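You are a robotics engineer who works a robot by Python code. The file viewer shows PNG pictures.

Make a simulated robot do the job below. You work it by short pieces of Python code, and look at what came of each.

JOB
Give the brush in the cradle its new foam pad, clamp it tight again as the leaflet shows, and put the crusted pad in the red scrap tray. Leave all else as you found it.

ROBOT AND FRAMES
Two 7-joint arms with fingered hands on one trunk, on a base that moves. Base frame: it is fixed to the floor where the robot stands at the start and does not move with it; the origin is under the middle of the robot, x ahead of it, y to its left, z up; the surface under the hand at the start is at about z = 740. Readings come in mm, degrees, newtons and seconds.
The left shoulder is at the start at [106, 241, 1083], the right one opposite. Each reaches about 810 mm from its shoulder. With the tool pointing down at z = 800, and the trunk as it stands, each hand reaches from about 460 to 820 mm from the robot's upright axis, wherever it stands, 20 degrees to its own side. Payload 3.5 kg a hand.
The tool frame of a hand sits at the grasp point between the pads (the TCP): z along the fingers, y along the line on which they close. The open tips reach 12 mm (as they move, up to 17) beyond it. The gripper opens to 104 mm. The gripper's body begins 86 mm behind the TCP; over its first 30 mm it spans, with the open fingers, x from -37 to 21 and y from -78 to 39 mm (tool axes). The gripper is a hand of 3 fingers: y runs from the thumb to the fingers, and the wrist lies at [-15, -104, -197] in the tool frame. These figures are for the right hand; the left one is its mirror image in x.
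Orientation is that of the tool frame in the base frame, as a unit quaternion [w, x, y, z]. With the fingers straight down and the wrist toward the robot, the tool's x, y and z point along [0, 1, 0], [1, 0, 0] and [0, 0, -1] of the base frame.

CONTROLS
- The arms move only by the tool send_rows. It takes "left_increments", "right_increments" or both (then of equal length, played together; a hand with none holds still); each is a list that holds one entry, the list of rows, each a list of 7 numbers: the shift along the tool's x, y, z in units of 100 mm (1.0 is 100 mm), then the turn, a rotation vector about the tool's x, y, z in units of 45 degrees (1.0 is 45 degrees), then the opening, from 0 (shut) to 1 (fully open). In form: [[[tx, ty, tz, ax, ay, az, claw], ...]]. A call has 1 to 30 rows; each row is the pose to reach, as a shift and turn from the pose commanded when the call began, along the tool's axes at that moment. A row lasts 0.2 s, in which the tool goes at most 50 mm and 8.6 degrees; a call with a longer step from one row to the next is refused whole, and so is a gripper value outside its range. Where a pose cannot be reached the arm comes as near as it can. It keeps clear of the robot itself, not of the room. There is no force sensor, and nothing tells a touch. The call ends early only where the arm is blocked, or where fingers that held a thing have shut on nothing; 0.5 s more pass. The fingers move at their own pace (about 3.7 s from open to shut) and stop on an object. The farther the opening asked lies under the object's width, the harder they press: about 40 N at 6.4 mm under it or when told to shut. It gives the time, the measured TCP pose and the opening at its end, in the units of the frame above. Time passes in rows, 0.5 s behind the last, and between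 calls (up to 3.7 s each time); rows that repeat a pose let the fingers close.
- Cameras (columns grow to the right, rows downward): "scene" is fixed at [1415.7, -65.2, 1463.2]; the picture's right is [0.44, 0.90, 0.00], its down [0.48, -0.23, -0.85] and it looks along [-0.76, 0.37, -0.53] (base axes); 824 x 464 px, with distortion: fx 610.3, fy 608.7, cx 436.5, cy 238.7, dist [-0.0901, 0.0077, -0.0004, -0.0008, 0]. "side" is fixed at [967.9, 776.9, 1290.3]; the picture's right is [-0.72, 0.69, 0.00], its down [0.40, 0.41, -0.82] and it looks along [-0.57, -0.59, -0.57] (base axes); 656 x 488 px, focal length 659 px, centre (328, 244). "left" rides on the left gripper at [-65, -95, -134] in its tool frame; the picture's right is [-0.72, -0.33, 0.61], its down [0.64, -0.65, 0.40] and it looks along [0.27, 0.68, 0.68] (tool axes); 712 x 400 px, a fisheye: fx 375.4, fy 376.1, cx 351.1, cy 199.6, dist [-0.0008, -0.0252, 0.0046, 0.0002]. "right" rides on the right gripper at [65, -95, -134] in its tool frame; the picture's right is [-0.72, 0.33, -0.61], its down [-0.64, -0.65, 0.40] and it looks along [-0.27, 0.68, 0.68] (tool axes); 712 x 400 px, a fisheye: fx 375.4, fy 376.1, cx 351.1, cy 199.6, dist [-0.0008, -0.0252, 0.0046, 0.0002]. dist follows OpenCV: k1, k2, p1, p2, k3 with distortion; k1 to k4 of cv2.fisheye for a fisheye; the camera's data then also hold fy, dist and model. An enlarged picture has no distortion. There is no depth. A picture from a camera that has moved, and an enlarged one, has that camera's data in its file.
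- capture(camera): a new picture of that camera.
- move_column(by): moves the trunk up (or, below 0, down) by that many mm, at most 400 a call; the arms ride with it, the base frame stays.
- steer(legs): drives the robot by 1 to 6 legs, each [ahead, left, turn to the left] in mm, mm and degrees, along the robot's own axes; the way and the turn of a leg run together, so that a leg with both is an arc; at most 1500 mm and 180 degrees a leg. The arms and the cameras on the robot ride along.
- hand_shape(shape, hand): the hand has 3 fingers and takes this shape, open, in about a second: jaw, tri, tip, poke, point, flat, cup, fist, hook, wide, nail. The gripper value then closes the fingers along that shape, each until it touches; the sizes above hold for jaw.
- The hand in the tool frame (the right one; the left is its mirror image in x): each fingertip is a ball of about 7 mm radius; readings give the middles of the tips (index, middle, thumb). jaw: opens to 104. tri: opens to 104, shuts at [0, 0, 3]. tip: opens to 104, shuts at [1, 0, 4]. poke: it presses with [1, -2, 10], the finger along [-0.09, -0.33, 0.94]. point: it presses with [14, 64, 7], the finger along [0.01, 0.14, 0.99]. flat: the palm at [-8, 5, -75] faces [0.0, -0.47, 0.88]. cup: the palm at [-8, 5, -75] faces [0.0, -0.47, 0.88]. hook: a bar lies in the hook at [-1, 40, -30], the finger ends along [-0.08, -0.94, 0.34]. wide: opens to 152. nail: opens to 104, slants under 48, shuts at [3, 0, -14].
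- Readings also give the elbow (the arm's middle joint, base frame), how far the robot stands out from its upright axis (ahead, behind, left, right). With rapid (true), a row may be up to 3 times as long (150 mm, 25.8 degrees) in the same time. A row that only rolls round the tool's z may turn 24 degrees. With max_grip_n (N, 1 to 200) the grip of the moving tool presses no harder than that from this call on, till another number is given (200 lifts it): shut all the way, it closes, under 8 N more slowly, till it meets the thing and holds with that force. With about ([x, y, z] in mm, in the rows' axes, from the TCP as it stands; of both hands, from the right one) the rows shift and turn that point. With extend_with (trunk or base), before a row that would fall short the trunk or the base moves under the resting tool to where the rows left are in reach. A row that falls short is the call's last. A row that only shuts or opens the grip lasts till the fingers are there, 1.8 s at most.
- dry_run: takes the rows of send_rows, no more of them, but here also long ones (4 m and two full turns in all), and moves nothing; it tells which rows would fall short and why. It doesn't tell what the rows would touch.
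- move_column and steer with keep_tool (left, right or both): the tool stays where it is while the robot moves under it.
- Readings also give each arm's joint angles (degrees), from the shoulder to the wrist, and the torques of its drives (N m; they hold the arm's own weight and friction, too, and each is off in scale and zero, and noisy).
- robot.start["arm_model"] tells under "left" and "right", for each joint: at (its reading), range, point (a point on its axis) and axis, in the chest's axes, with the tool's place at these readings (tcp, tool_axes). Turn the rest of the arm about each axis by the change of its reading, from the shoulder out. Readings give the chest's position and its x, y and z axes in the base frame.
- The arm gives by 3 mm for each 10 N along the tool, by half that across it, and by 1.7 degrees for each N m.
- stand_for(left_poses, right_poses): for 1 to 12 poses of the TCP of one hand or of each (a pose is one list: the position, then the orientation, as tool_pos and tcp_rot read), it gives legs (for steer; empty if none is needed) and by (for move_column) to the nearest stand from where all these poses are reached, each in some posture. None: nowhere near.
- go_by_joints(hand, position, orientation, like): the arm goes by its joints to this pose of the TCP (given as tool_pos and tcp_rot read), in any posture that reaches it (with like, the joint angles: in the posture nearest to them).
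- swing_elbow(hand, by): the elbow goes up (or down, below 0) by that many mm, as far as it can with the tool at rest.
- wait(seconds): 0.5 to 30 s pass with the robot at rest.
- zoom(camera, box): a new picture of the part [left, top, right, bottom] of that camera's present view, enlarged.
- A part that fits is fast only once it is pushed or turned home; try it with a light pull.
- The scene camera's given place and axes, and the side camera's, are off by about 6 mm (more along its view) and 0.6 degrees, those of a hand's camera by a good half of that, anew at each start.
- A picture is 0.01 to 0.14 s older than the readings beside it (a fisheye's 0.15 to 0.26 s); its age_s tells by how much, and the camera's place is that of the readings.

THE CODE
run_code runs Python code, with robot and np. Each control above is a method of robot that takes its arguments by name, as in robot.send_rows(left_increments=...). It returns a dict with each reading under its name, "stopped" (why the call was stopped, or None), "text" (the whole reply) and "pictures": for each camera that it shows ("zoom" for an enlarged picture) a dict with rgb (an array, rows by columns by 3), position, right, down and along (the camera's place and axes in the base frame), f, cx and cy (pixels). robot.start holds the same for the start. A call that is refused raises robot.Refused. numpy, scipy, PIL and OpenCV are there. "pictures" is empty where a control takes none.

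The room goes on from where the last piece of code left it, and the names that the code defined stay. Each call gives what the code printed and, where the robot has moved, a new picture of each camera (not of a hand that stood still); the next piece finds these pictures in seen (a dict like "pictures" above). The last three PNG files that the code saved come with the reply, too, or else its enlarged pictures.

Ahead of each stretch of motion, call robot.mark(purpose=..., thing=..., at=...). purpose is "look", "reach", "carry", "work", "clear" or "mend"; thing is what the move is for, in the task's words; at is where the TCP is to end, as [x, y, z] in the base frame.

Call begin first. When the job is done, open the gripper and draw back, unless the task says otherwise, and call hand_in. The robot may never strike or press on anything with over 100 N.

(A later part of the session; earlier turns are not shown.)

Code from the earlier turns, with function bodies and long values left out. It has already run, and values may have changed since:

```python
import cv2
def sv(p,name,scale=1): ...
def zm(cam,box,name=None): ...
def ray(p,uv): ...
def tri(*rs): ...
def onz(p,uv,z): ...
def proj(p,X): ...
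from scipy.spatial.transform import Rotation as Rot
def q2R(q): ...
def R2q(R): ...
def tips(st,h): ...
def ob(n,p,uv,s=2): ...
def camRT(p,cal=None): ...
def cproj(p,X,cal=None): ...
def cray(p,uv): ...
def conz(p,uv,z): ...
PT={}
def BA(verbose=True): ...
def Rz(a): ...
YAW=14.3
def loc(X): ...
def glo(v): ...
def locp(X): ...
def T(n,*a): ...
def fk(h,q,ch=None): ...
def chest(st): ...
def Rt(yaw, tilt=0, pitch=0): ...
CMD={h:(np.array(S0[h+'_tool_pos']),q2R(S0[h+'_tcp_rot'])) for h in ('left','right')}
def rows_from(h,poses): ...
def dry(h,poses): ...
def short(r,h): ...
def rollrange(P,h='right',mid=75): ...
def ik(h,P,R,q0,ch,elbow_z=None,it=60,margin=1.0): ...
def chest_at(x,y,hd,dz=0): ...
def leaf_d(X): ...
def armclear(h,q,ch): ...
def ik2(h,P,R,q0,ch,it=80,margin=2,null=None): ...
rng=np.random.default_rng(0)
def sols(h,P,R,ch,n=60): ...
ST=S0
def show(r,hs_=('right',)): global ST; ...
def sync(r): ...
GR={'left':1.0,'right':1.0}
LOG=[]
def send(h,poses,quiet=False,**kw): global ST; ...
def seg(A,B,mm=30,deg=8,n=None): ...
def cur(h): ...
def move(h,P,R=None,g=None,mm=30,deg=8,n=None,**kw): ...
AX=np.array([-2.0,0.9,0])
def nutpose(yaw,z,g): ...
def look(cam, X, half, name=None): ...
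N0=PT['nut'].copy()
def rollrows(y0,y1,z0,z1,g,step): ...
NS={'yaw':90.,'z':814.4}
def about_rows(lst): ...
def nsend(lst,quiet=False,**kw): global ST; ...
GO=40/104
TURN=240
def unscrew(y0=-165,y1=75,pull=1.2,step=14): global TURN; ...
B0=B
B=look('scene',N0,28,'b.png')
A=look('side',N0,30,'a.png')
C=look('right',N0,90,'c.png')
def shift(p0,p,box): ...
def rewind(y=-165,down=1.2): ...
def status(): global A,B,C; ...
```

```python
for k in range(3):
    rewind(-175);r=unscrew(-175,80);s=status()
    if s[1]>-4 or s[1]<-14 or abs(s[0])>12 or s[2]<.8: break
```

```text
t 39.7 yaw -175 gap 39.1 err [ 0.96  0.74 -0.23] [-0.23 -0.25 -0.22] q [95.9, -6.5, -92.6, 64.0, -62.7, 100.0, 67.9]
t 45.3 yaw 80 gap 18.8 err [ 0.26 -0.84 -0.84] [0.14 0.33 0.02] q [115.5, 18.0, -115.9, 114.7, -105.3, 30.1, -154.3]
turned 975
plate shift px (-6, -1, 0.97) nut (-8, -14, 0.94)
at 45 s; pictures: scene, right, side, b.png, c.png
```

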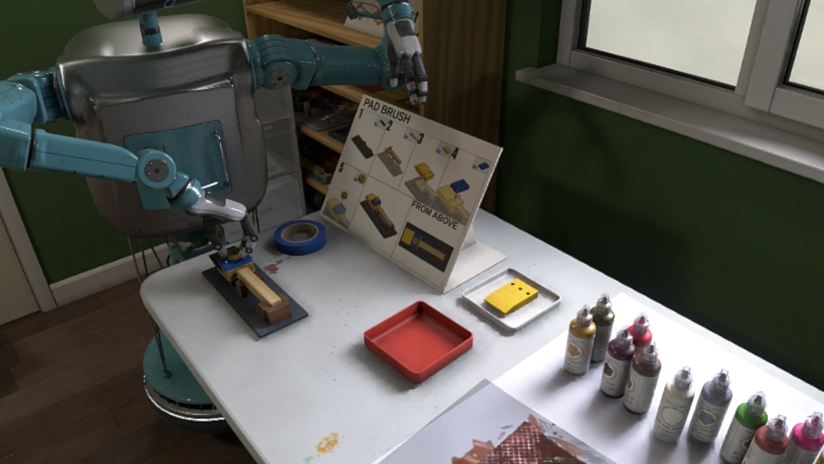

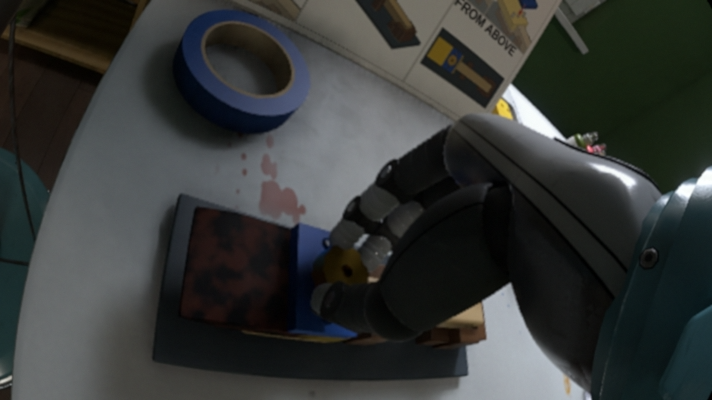

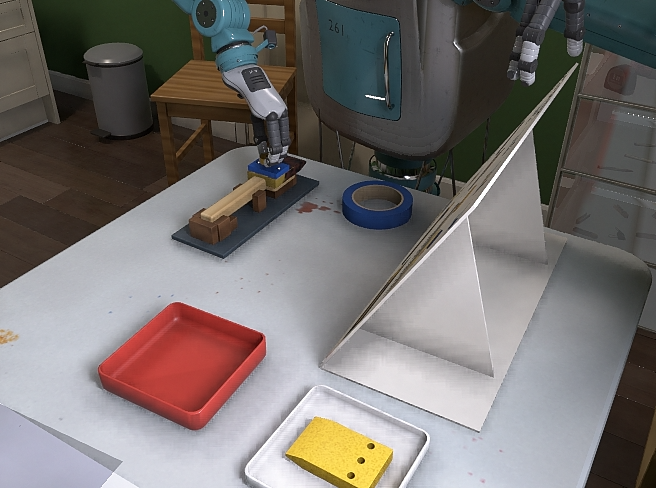

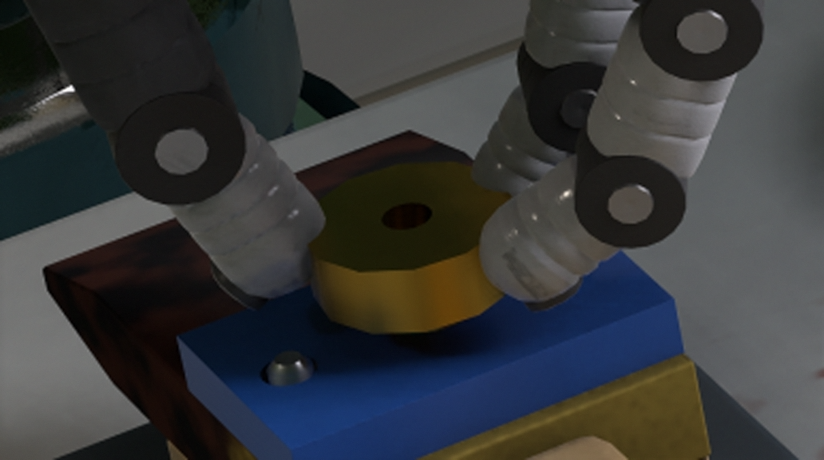

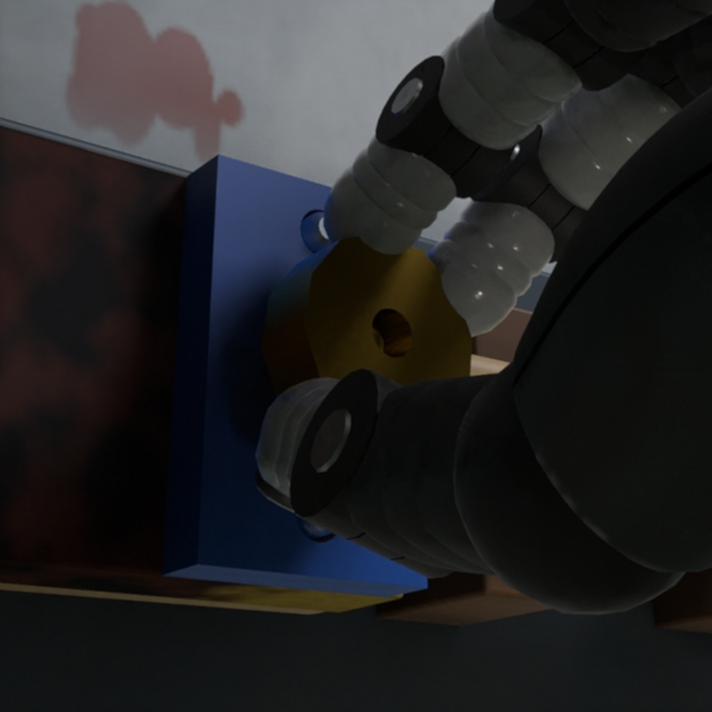

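```python
robot.mark(purpose='work',thing='clamp nut of the brush',at=nutpose(80,NS['z']+2,0)[0].tolist())
r=nsend([(80,NS['z']+2,0)]);status();print(NS)
```

```text
t 46.0 stopped None base [-46.8, -20.3, 0.0] chest [39.2, -19.2, 1088.3]
right [363.9, 32.5, 818.0] loc [ -2.14   0.37 818.  ] yaw 79.9 z [-0.006, 0.001, -1.0] gap 18.8 tips [[6.7, 15.2, 4.3], [-11.5, 15.6, 3.9], [0.3, -18.8, 3.3]]
   q [115.8, 17.9, -115.6, 114.7, -104.9, 30.4, -154.3] tau [12.35, 0.73, 6.52, -0.05, 0.09, -0.55, -0.12] elbow [348.4, -327.5, 1131.5]
{"right joints allow a turn about the tool's z of": [340.0, 0.0]}
   err [-0.04  0.36 -1.64] [ 0.03  0.34 -0.1 ]
plate shift px (-6, -18, 0.97) nut (-7, -30, 0.94)
{'yaw': 80, 'z': np.float64(819.6416666666667)}
at 46 s; pictures: scene, side, b.png, c.png
```

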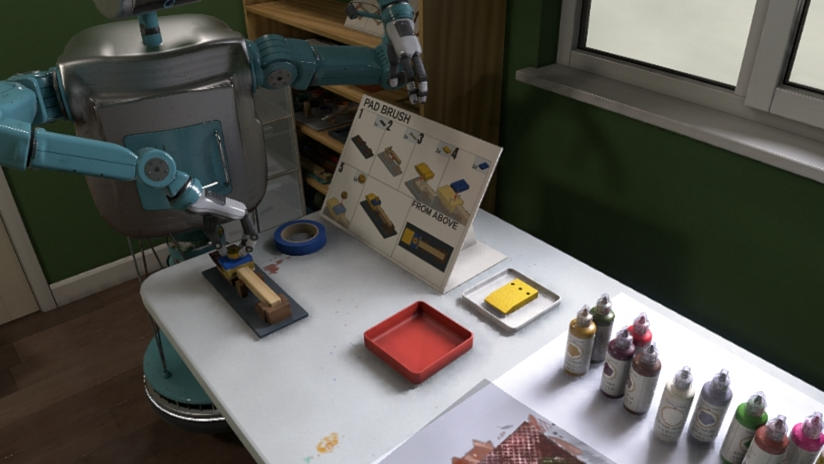

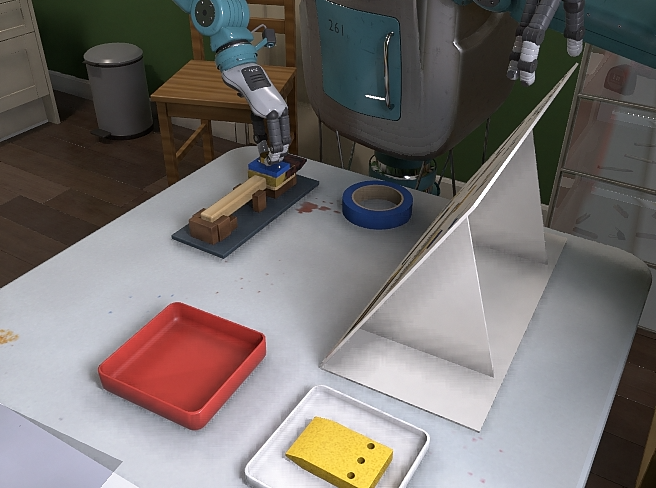

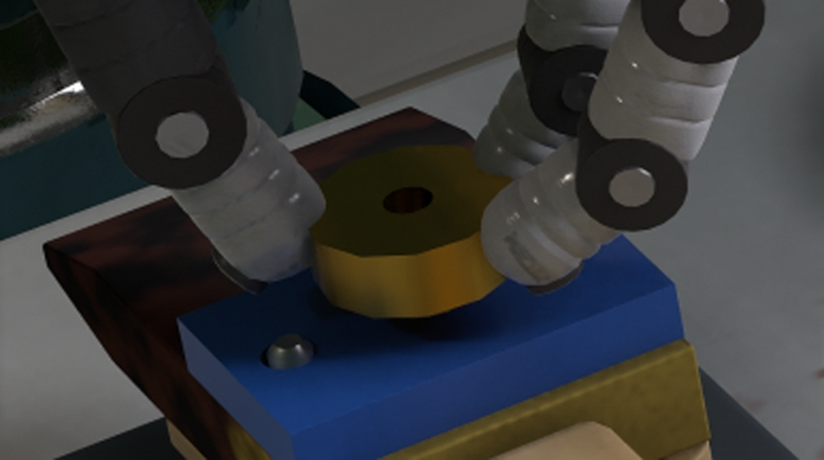

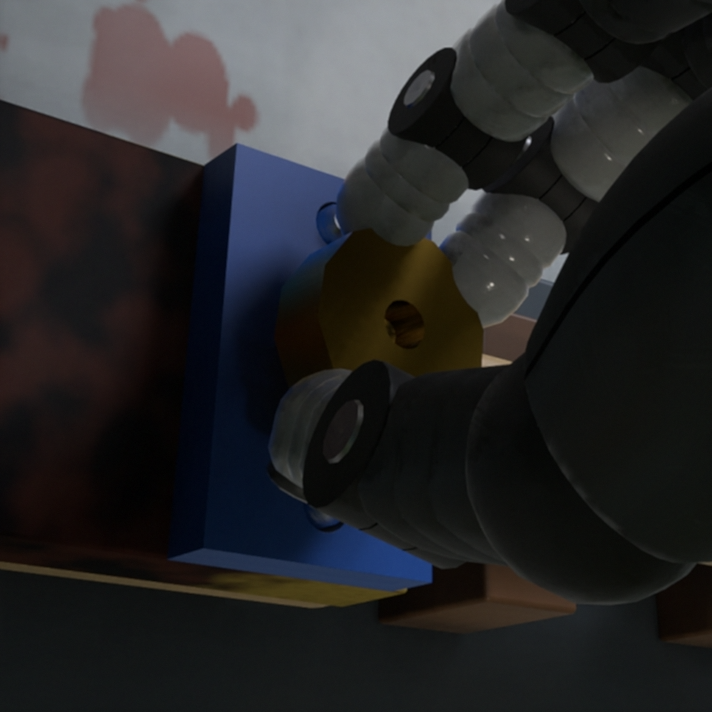

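```python
dn=3.2
for k in range(3):
    rewind(-175,dn);r=unscrew(-175,80,pull=2.0);s=status();dn=2.0
    print('expected nut-plate',-(TURN-240)/360*6.1)
    if s[1]>-4 or s[1]<-20 or abs(s[0])>14 or s[2]<.8: break
```

```text
t 50.7 yaw -175 gap 38.3 err [-0.24  0.84 -1.74] [-0.08  0.08 -0.22] q [96.3, -6.5, -92.8, 63.9, -62.0, 100.0, 67.7]
t 56.4 yaw 80 gap 18.9 err [ 1.16  0.36 -0.55] [ 0.21 -0.25  0.13] q [116.6, 17.7, -116.6, 115.0, -105.7, 29.3, -153.3]
turned 1230
plate shift px (-1, -16, 0.97) nut (-2, -31, 0.94)
expected nut-plate -16.775
t 61.0 yaw -175 gap 37.8 err [-1.34  0.84 -1.15] [-0.01  0.32 -0.22] q [96.1, -6.7, -92.7, 63.5, -62.1, 100.2, 67.4]
t 66.5 yaw 80 gap 19.1 err [-0.44 -0.04 -0.06] [-0.12 -0.1   0.13] q [115.0, 18.1, -115.0, 114.7, -105.5, 31.2, -154.7]
turned 1485
plate shift px (4, -1, 0.96) nut (-1, -38, 0.93)
expected nut-plate -21.09583333333333
at 66 s; pictures: scene, side, b.png, c.png
```

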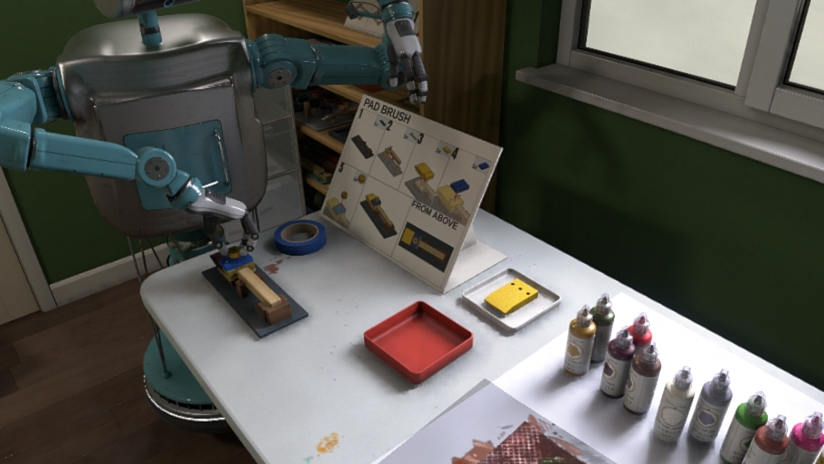

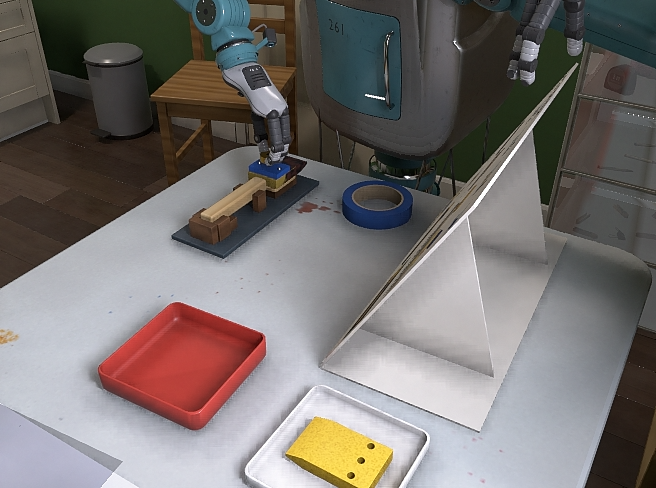

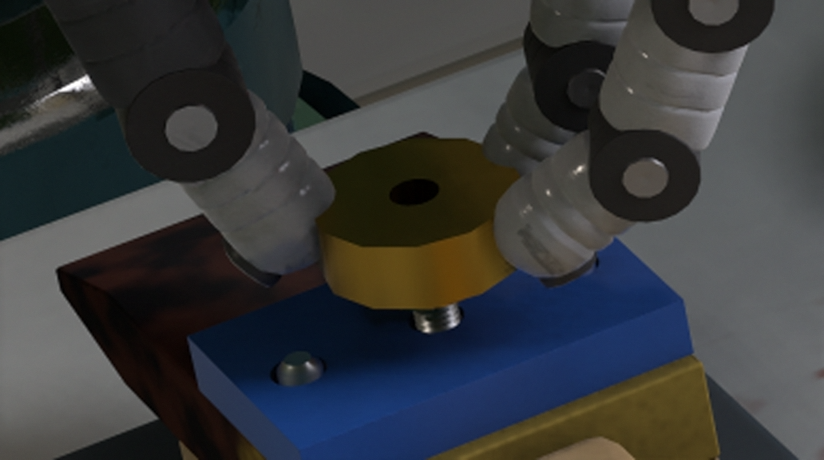

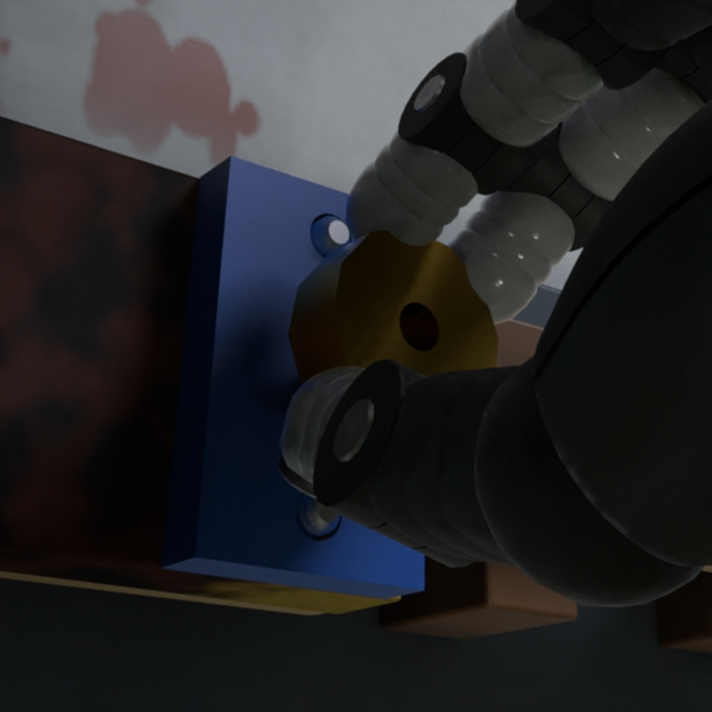

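```python
ZFREE=NS['z'];print(ZFREE)
robot.mark(purpose='carry',thing='clamp nut of the brush',at=nutpose(80,845,0)[0].tolist())
r=nsend([(80,z,0) for z in (823,828,835,845)])
B=look('scene',N0+[0,0,8],36,'b.png');A=look('side',N0+[0,0,8],36,'a.png');C=look('right',N0+[0,0,15],90,'c.png')
def rect(p,z,u0,u1,v0,v1,res=.25,g=None):
    U,V=np.meshgrid(np.arange(u0,u1,res),np.arange(v1,v0,-res));L=np.stack([U,V,np.full_like(U,z)],-1)
    X=L@Rz(YAW).T+[N0[0],N0[1],0];m=cproj(p,X).astype(np.float32)
    return cv2.remap(p['rgb'],m[...,0],m[...,1],cv2.INTER_CUBIC)
sa=look('side',glo([10,85,741]),55);sb=look('scene',glo([10,85,741]),60)
def red(im): im=im.astype(float);x=(im[...,0]-im[...,2])/(im.sum(-1)+1);return (x-x.mean())/x.std()
print([(z,round((red(rect(sa,z,-25,45,62,120))*red(rect(sb,z,-25,45,62,120))).mean(),3)) for z in np.arange(738,745,.5)])
```

```text
819.8583333333333
t 67.8 stopped None base [-46.8, -20.3, 0.0] chest [38.6, -19.4, 1088.4]
right [363.4, 31.5, 844.1] loc [ -2.88  -0.48 844.1 ] yaw 80.0 z [0.002, -0.004, -1.0] gap 19.1 tips [[6.4, 16.3, 3.7], [-11.0, 16.8, 4.2], [0.2, -17.1, 2.7]]
   q [118.0, 19.0, -113.0, 115.8, -100.3, 32.8, -156.8] tau [11.94, 0.71, 6.2, -0.4, 0.03, -0.46, -0.07] elbow [345.9, -334.5, 1145.6]
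{"right joints allow a turn about the tool's z of": [360.0, 0.0]}
   err [-0.54 -0.64 -0.9 ] [-0.24 -0.09  0.02]
[(np.float64(738.0), np.float64(0.757)), (np.float64(738.5), np.float64(0.804)), (np.float64(739.0), np.float64(0.85)), (np.float64(739.5), np.float64(0.894)), (np.float64(740.0), np.float64(0.935)), (np.float64(740.5), np.float64(0.968)), (np.float64(741.0), np.float64(0.987)), (np.float64(741.5), np.float64(0.985)), (np.float64(742.0), np.float64(0.962)), (np.float64(742.5), np.float64(0.924)), (np.float64(743.0), np.float64(0.878)), (np.float64(743.5), np.float64(0.826)), (np.float64(744.0), np.float64(0.77)), (np.float64(744.5), np.float64(0.711))]
at 68 s; pictures: scene, right, side, b.png, a.png, c.png
```

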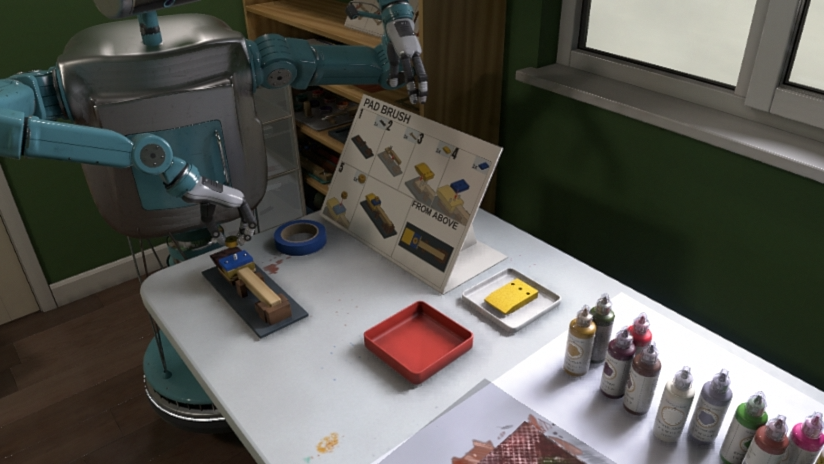

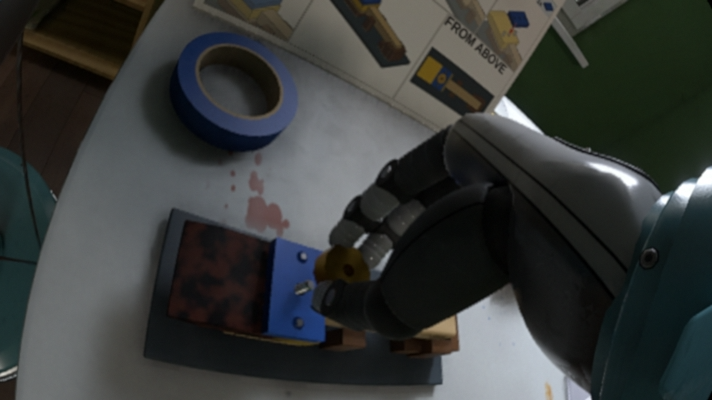

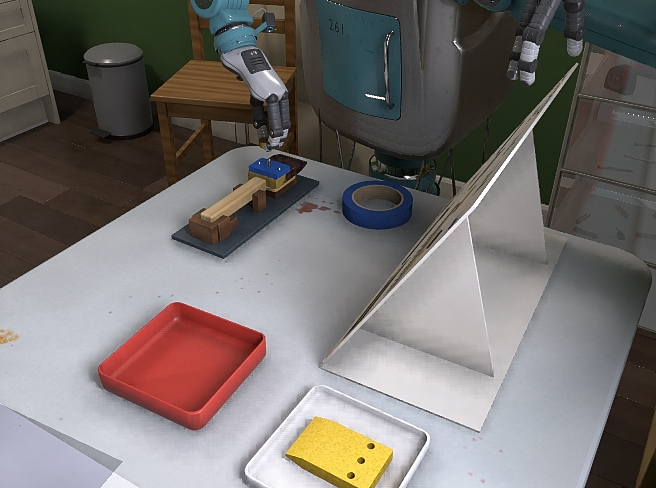

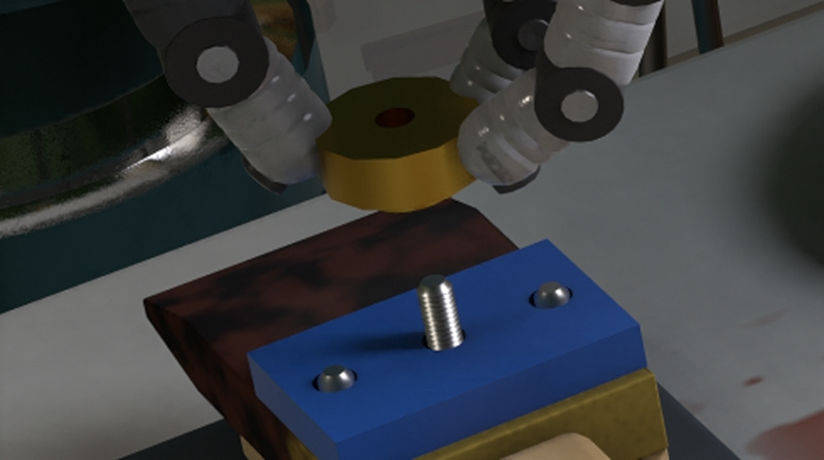

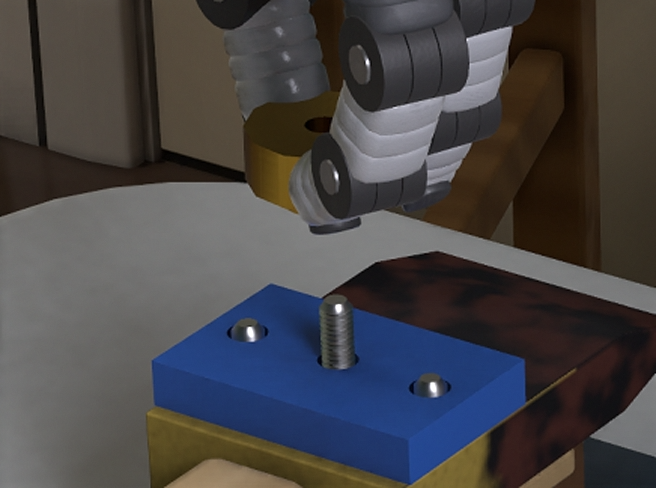

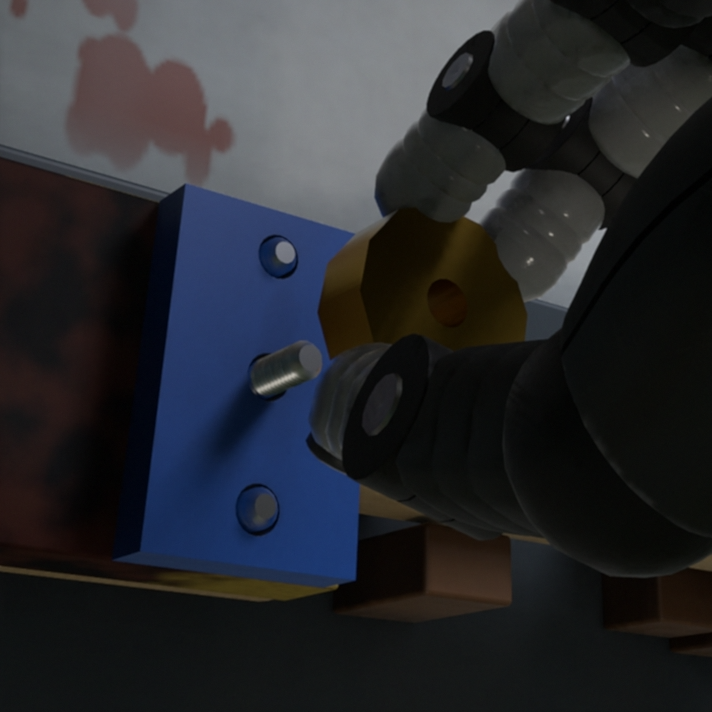

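```python
nt=T('nut',(A,(322,124)),(B,(394,117)))
stud=T('stud',(A,(336,299)),(B,(434,280)))
pp=T('pin+',(A,(429,378)),(B,(551,287)));pm=T('pin-',(A,(247,322)),(B,(334,371)))
for n,a,b in (('c++',(409,438),(639,324)),('c+-',(152,361),(335,444)),('c-+',(526,360),(547,239)),('c--',(272,284),(247,354))): T(n,(A,a),(B,b))
print('mean err',np.mean([l[4] for l in LOG],0),np.std([l[4] for l in LOG],0),np.mean([l[5] for l in LOG],0))
TZ=741.2
zdown=845-(nt[2]-13.6-TZ)+0.2;print(zdown)
NP=glo([35,-110,zdown]);R=Rt(70)
w1=(glo([18,-58,840]),Rt(75),0);w2=(glo([33,-100,805]),Rt(71),0);w3=(NP+[0,0,18],R,0)
path=seg(cur('right'),w1,mm=25)+seg(w1,w2,mm=30)+seg(w2,w3,mm=20)+[(NP+[0,0,d],R,0) for d in (8,3,0)]
print(dry('right',path)['text'])
```

```text
nut [366.6   32.59 844.28] [  0.49  -0.21 844.28] [0.1, 0.1]
stud [366.45  33.57 810.64] [  0.59   0.77 810.64] [0.1, 0.1]
pin+ [362.    52.91 800.67] [  1.05  20.61 800.67] [0.0, 0.0]
pin- [371.41  13.99 800.65] [  0.56 -19.43 800.65] [0.2, 0.2]
c++ [376.91  64.51 798.56] [ 18.37  28.17 798.56] [0.2, 0.2]
c+- [390.39  10.25 798.35] [ 18.03 -27.74 798.35] [0.2, 0.2]
c-+ [341.92  56.01 798.05] [-17.63  28.58 798.05] [0.0, 0.0]
c-- [355.57   1.79 798.24] [-17.8  -27.34 798.24] [0.1, 0.1]
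mean err [-0.21 -0.04 -0.79] [0.68 0.67 0.7 ] [-0.07  0.   -0.07]
755.719188377181
every row is in reach
right fingertips at the last pose, as now bent (base frame): [[426.0, -48.0, 751.0], [443.0, -53.0, 751.0], [421.0, -81.0, 752.0]]
at 68 s; pictures: scene, side
```

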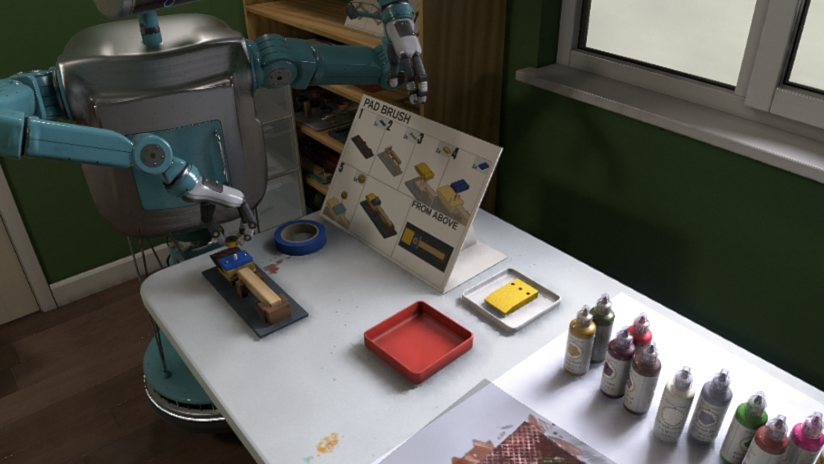

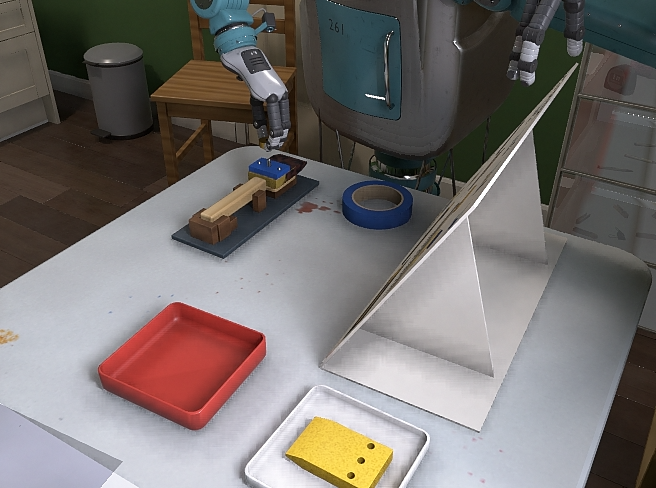

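```python
robot.mark(purpose='carry',thing='clamp nut of the brush',at=NP.tolist())
r=send('right',path)
B=look('scene',NP,36,'b.png');A=look('side',NP,36,'a.png');C=look('right',NP,90,'c.png')
X=NP+R@AX;X[2]=TZ+13.6
for p in (A,B,C): print(cproj(p,X))
```

```text
t 70.3 stopped None base [-46.8, -20.3, 0.0] chest [38.5, -19.5, 1088.0]
right [426.5, -65.1, 756.2] loc [  34.41 -109.67  756.2 ] yaw 70.0 z [-0.001, 0.004, -1.0] gap 19.0 tips [[6.4, 16.3, 3.7], [-11.0, 16.8, 4.2], [0.9, -17.4, 3.3]]
   q [108.3, 32.5, -121.2, 109.8, -108.2, 25.2, -163.0] tau [11.93, -0.37, 5.81, 0.46, 0.14, -0.53, -0.13] elbow [327.3, -400.4, 1088.3]
{"right joints allow a turn about the tool's z of": [350.0, 0.0]}
   err [-0.65  0.17  0.48] [ 0.25  0.07 -0.04]
[326.32 256.11]
[422.88 245.66]
[370.92 342.14]
at 70 s; pictures: scene, right, side, b.png, a.png, c.png
```

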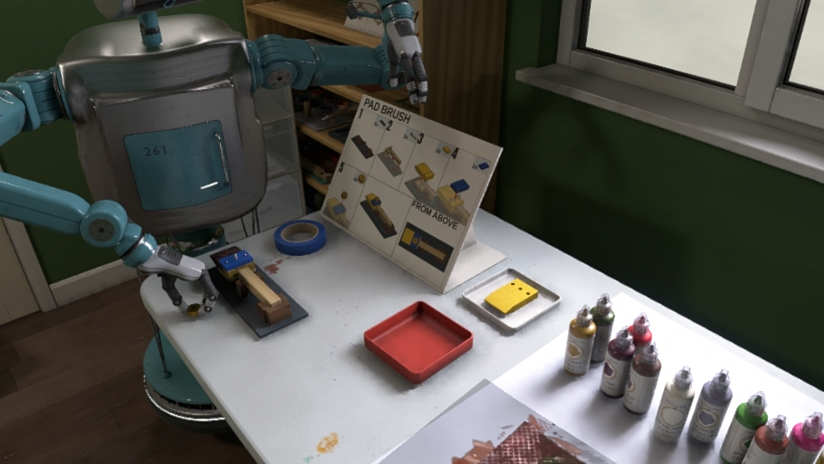

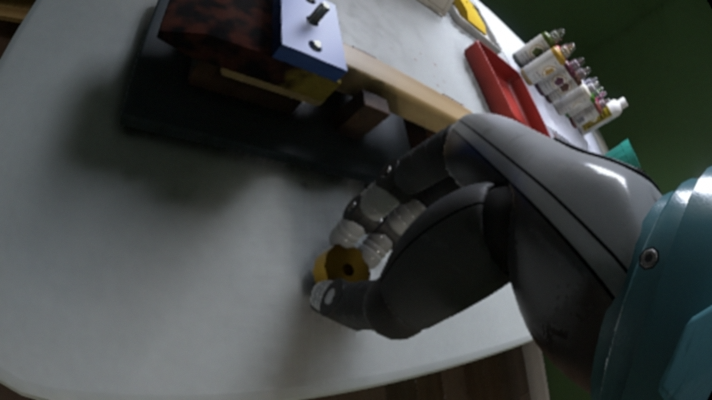

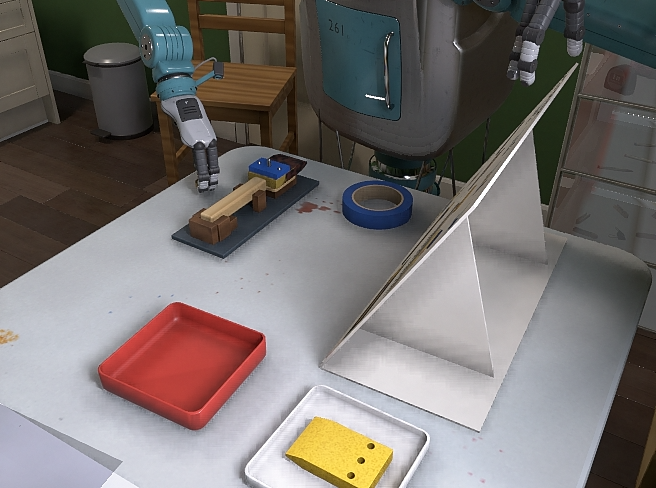

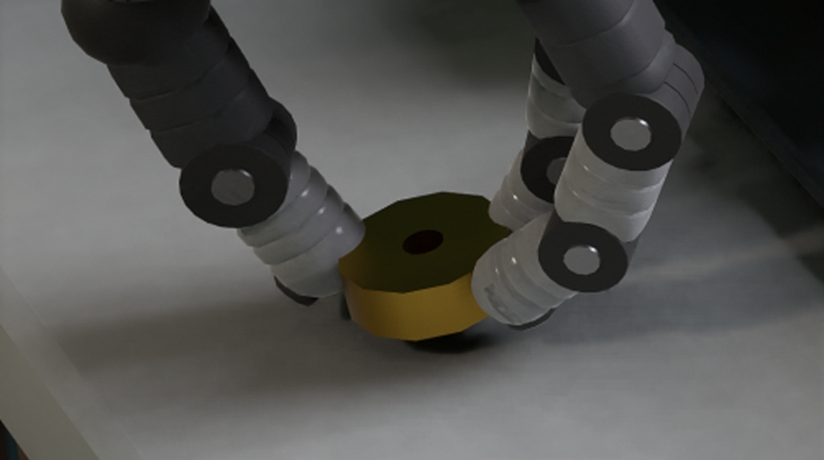

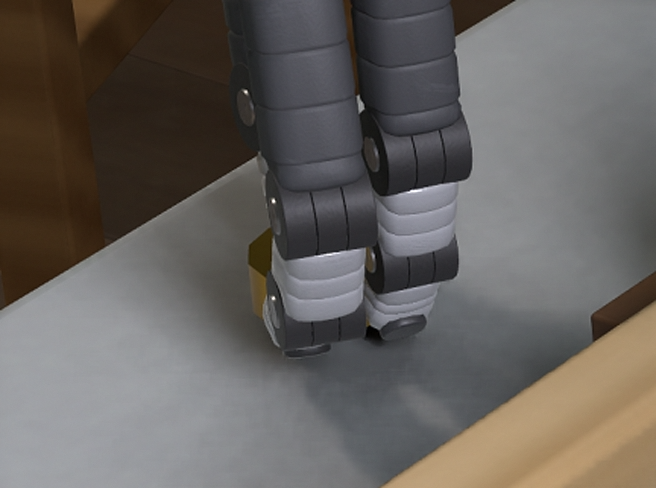

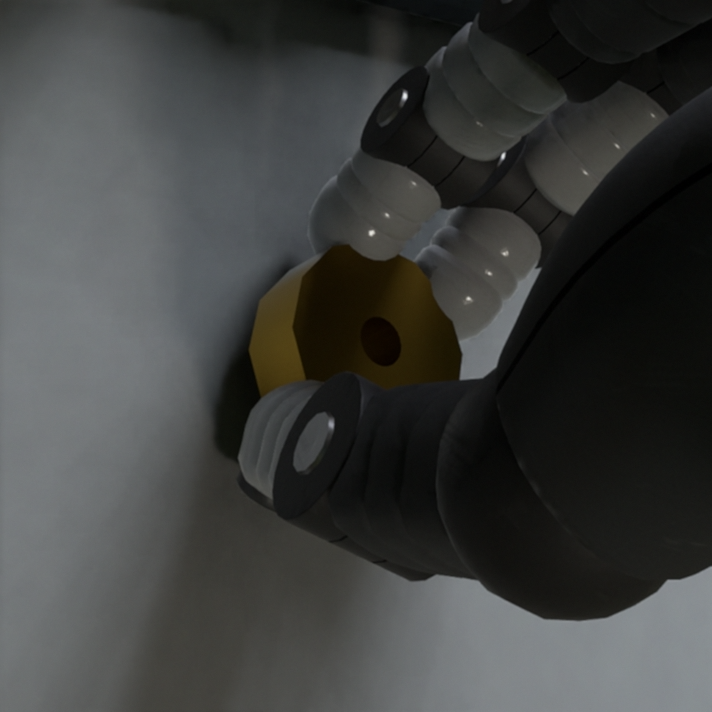

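```python
NP=NP-[0,0,.7];RN=Rt(70)
robot.mark(purpose='clear',thing='clamp nut of the brush',at=(NP+[0,0,30]).tolist())
PLC=glo([0.25,0.4,0]);RP=Rt(YAW+90-0.3)
def platepose(z,g): return (np.array([PLC[0],PLC[1],z])-RP@np.array([-2,0,0]),RP,g)
p1_=[(NP,RN,0),(NP,RN,44/104),(NP+[0,0,10],RN,44/104),(NP+[0,0,30],RN,50/104)]
w=(glo([18,-65,835]),Rt(88),72/104)
p2_=seg(p1_[-1],w,mm=25)+seg(w,platepose(828,72/104),mm=25)+[platepose(z,72/104) for z in (815,806,801.3)]
print(dry('right',p1_+p2_)['text'])
r=send('right',p1_,quiet=True)
robot.mark(purpose='reach',thing='blue clamp plate',at=p2_[-1][0].tolist())
r=send('right',p2_)
B=look('scene',N0-[0,0,10],45,'b.png');A=look('scene',NP,36,'a.png');C=look('right',N0-[0,0,14],100,'c.png')
print([loc(t) for t in tips(r,'right')])
```

```text
right hand would fall short: row 5, 6, 7, 8, 9, 10, 11, 12, 13 (row 5: joint 7 at its end (1 is at the shoulder); short by 4.0 mm and 1.0 degrees; another posture of the arm reaches the last pose; with extend_with the robot looks for a place from which the rows are in reach)
right fingertips at the last pose, as now bent (base frame): [[354.0, 47.0, 797.0], [371.0, 52.0, 797.0], [367.0, 16.0, 798.0]]
t 73.4 stopped None base [-46.7, -20.3, 0.0] chest [41.0, -19.4, 1086.7]
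right [418.0, -54.2, 802.3] loc [ 28.86 -97.01 802.3 ] yaw 75.2 z [0.008, -0.001, -1.0] gap 71.8 tips [[5.9, 42.7, 4.1], [-12.1, 43.9, 4.2], [-0.2, -44.3, 3.3]]
   q [120.6, 28.9, -126.9, 112.7, -92.4, 21.3, -172.5] tau [11.66, 0.05, 6.0, -0.16, 0.18, -0.41, -0.07] elbow [327.0, -387.8, 1141.9]
{'right hand out of reach, approached as far as the arm can': 'row 2 (row 2: joint 7 at its end (1 is at the shoulder); short by 25.0 mm and 7.0 degrees)', "right joints allow a turn about the tool's z of": [0.0, 0.0]}
   err [ 53.73 -86.84   1.  ] [  0.06  -0.46 -28.82]
t: 73.4
left_tool_pos: [289.9, 435.7, 1053.6]
left_tcp_rot: [0.0, 0.707, 0.707, 0.001]
left_finger_gap: 103.9
left_shape: jaw
left_fingertips: [[-5.5, 57.8, 3.0], [10.0, 59.0, 4.4], [-0.3, -59.0, 2.0]]
left_joint angles: [-16.4, 72.9, 84.8, 126.7, 94.7, -107.1, 20.5]
left_joint torques: [2.54, 8.88, 3.47, -0.68, -0.21, 0.56, 0.07]
left_elbow: [30.8, 520.5, 1028.3]
right_tool_pos: [418.0, -54.2, 802.3]
right_tcp_rot: [0.004, 0.129, 0.992, 0.0]
right_finger_gap: 71.8
right_shape: jaw
right_fingertips: [[5.9, 42.7, 4.1], [-12.1, 43.9, 4.2], [-0.2, -44.3, 3.3]]
right_joint angles: [120.6, 28.9, -126.9, 112.7, -92.4, 21.3, -172.5]
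right_joint torques: [11.66, 0.05, 6.0, -0.16, 0.18, -0.41, -0.07]
right_elbow: [327.0, -387.8, 1141.9]
right hand out of reach, approached as far as the arm can: row 2 (row 2: joint 7 at its end (1 is at the shoulder); short by 25.0 mm and 7.0 degrees)
right joints allow a turn about the tool's z of: [0.0, 0.0]
trunk travel left (down, up): [-182.0, 572.0]
robot x, y, heading: [-46.7, -20.3, 0.0]
stands out: [504.0, 240.0, 597.0, 438.0]
chest position: [41.0, -19.4, 1086.7]
chest axes: [[0.9702, -0.0001, -0.2422], [0.0, 1.0, -0.0001], [0.2422, 0.0001, 0.9702]]
Traceback (most recent call last):
  File "code35", line 11, in <module>
    r=send('right',p2_)
  File "code19", line 15, in send
    if bad: print(r['text']);raise RuntimeError('stopped')
                             ^^^^^^^^^^^^^^^^^^^^^^^^^^^^^
RuntimeError: stopped
at 73 s; pictures: scene, right, side
```

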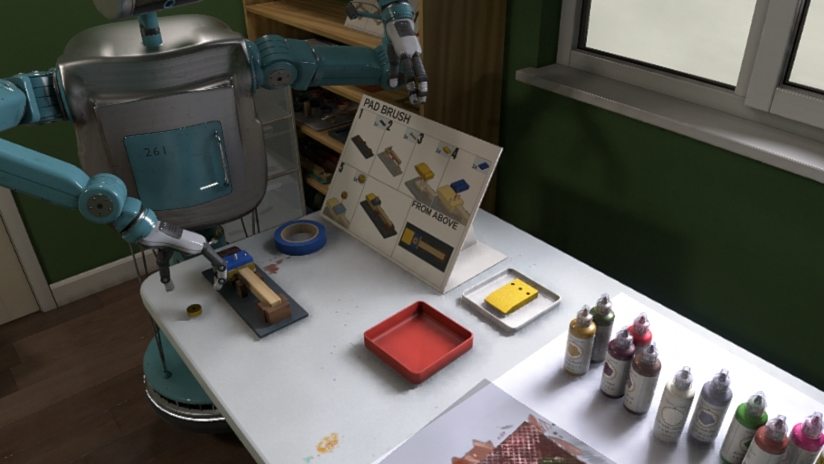

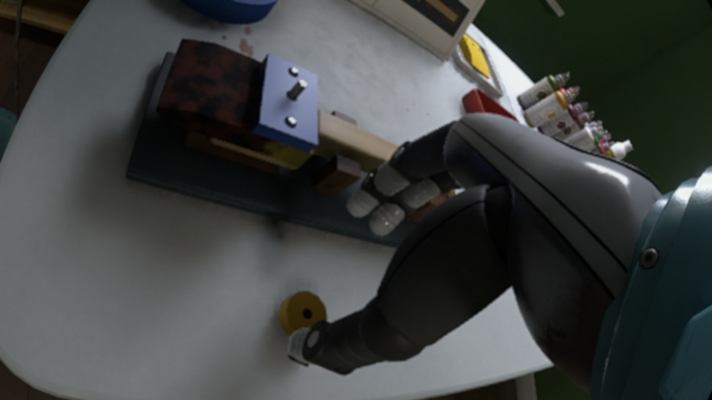

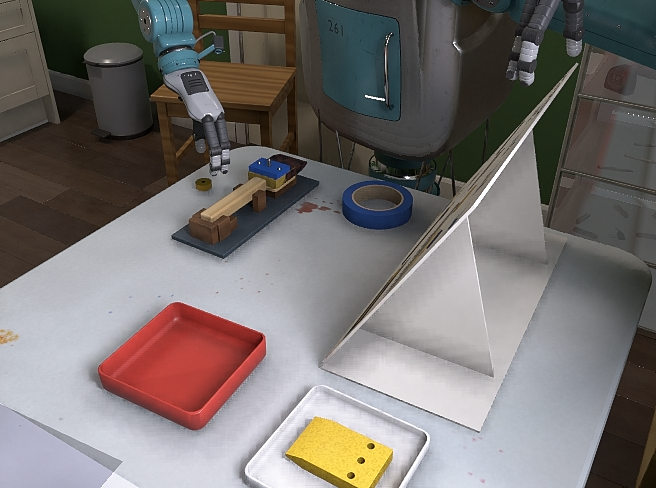

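```python
_send=send
def send(h,poses,**kw):
    for i in range(0,len(poses),30):
        d=dry(h,poses[i:i+30])
        if 'every row' not in d['text']: print(d['text']);raise RuntimeError('dry')
        r=_send(h,poses[i:i+30],**kw)
    return r
CMD['right']=(np.array(ST['right_tool_pos']),q2R(ST['right_tcp_rot']));GR['right']=72/104
print(robot.dry_run(right_increments=[[[0,0,0,0,0,0,72/104]]])['text'],tips(ST,'right'))
g=72/104
for name,ws_ in {'a':[(glo([15,-55,835]),Rt(75),g),(glo([2,-8,835]),Rt(80),g),platepose(825,g)],
 'b':[(glo([15,-60,835]),Rt(75),g),platepose(830,g)],
 'c':[(glo([15,-55,835]),Rt(70),g),(glo([0,0,833]),Rt(72),g),platepose(815,g)]}.items():
    pth=[];c=cur('right')
    for w in ws_: pth+=seg(c,w,mm=25);c=w
    pth+=[platepose(z,g) for z in (808,801.3)]
    print(name,len(pth),dry('right',pth)['text'])
A=look('scene',NP,30,'a.png');B=look('side',NP,30,'b.png')
```

```text
every row is in reach
right fingertips at the last pose, as now bent (base frame): [[424.0, -11.0, 797.0], [441.0, -15.0, 797.0], [408.0, -96.0, 798.0]] [array([423.25, -11.42, 798.2 ]), array([440.96, -14.86, 798.24]), array([406.89, -97.08, 798.96])]
a 11 right hand would fall short: row 7, 8, 9, 10, 11 (row 7: joint 7 at its end (1 is at the shoulder); short by 3.0 mm and 6.0 degrees; another posture of the arm reaches the last pose; with extend_with the robot looks for a place from which the rows are in reach)
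right fingertips at the last pose, as now bent (base frame): [[349.0, 73.0, 796.0], [366.0, 78.0, 796.0], [376.0, -10.0, 797.0]]
b 9 right hand would fall short: row 4, 5, 6, 7, 8, 9 (row 4: joint 7 at its end (1 is at the shoulder); short by 3.0 mm and 2.0 degrees; another posture of the arm reaches the last pose; with extend_with the robot looks for a place from which the rows are in reach)
right fingertips at the last pose, as now bent (base frame): [[349.0, 73.0, 796.0], [366.0, 78.0, 796.0], [376.0, -10.0, 797.0]]
c 13 right hand would fall short: row 9, 10, 11, 12, 13 (row 9: joint 7 at its end (1 is at the shoulder); short by 3.0 mm and 4.0 degrees; another posture of the arm reaches the last pose; with extend_with the robot looks for a place from which the rows are in reach)
right fingertips at the last pose, as now bent (base frame): [[349.0, 73.0, 796.0], [366.0, 78.0, 796.0], [376.0, -10.0, 797.0]]
at 73 s; pictures: scene, side, a.png, b.png
```

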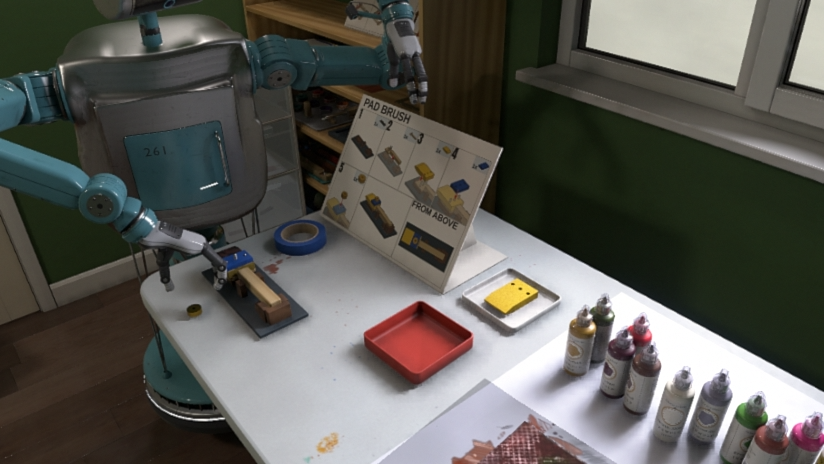

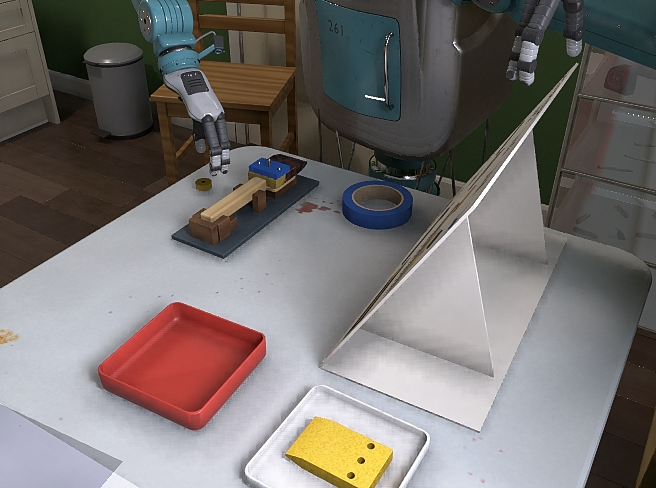

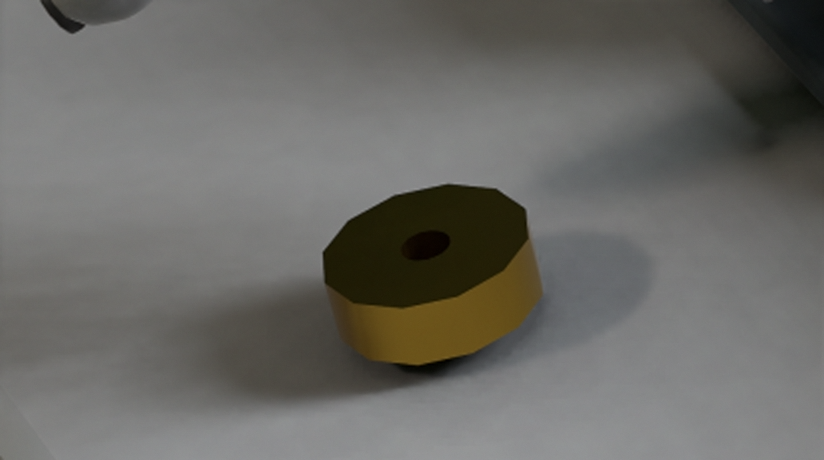

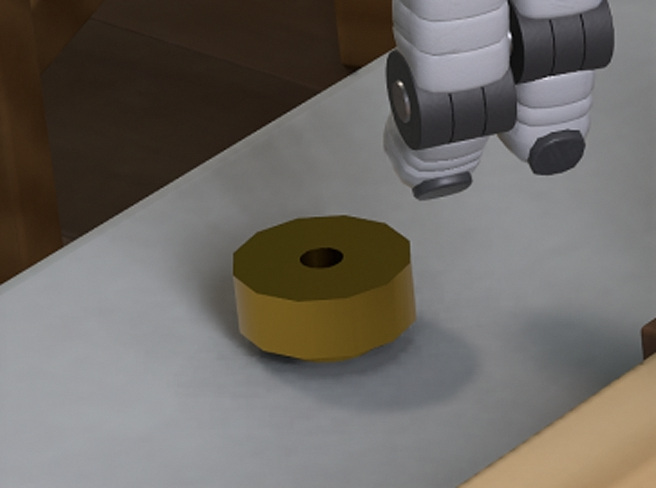

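```python
NT=T('nut on table',(A,(426,245)),(B,(321,257)))
def resync(h):
    # fit the commanded pose to the fingertip places that dry runs report
    P0,Rr=CMD[h];tp=np.array(ST[h+'_fingertips']);Ls=[];Gs=[]
    for k in range(24):
        d=rng.uniform(-4,4,3)
        x=robot.dry_run(**{h+'_increments':[[[*(d/100).tolist(),0,0,0,GR[h]]]]})[h+' fingertips at the last pose, as now bent (base frame)']
        Ls.append(tp+d);Gs.append(np.array(x))
    L=np.vstack(Ls);G=np.vstack(Gs)
    return (G-(L@Rr.T+P0)).reshape(-1,3,3).mean(0)
d=resync('right');print(d)
CMD['right']=(CMD['right'][0]+d.mean(0),CMD['right'][1])
RP=Rt(YAW-90-0.3)
pth=[];c=cur('right')
for w in [(glo([22,-70,838]),Rt(35),g),(glo([5,-10,840]),Rt(-35),g),platepose(828,g)]: pth+=seg(c,w,mm=25,deg=8.4);c=w
print(len(pth),dry('right',pth+[platepose(z,g) for z in (808,801.3,830)])['text'])
robot.mark(purpose='reach',thing='blue clamp plate',at=platepose(801.3,g)[0].tolist())
r=send('right',pth)
print(resync('right'))
B=look('scene',N0-[0,0,0],45,'b.png');A=look('side',N0,45,'a.png');C=look('right',N0-[0,0,14],100,'c.png')
print([loc(t) for t in tips(r,'right')])
```

```text
nut on table [430.46 -64.91 755.39] [  38.29 -110.47  755.39] [0.2, 0.2]
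[[ 0.7   0.89 -1.41]
 [ 0.41 -0.29 -1.21]
 [ 0.9   0.85 -1.  ]]
19 every row is in reach
right fingertips at the last pose, as now bent (base frame): [[384.0, -7.0, 826.0], [367.0, -11.0, 826.0], [357.0, 76.0, 826.0]]
t 77.6 stopped None base [-46.8, -20.3, 0.0] chest [38.3, -19.2, 1087.7]
right [367.7, 33.7, 826.7] loc [  1.83   0.59 826.7 ] yaw -76.1 z [0.0, -0.002, -1.0] gap 71.9 tips [[5.9, 42.7, 4.1], [-11.5, 43.2, 4.2], [-0.2, -44.3, 3.3]]
   q [103.9, -17.5, -101.1, 80.8, -92.1, 116.0, -6.3] tau [10.61, -0.93, 5.25, -0.11, 0.02, 0.79, -0.04] elbow [340.7, -143.4, 1078.4]
{"right joints allow a turn about the tool's z of": [190.0, -150.0]}
   err [-0.45  0.09 -1.3 ] [-0.11 -0.01 -0.11]
[[ 0.14 -0.37 -0.33]
 [ 0.36  0.29 -0.23]
 [ 0.11 -0.35 -0.34]]
[array([  7.43, -42.16, 822.68]), array([ -9.97, -42.54, 822.59]), array([  1.95,  44.88, 823.31])]
at 78 s; pictures: scene, right, side, b.png, a.png, c.png
```

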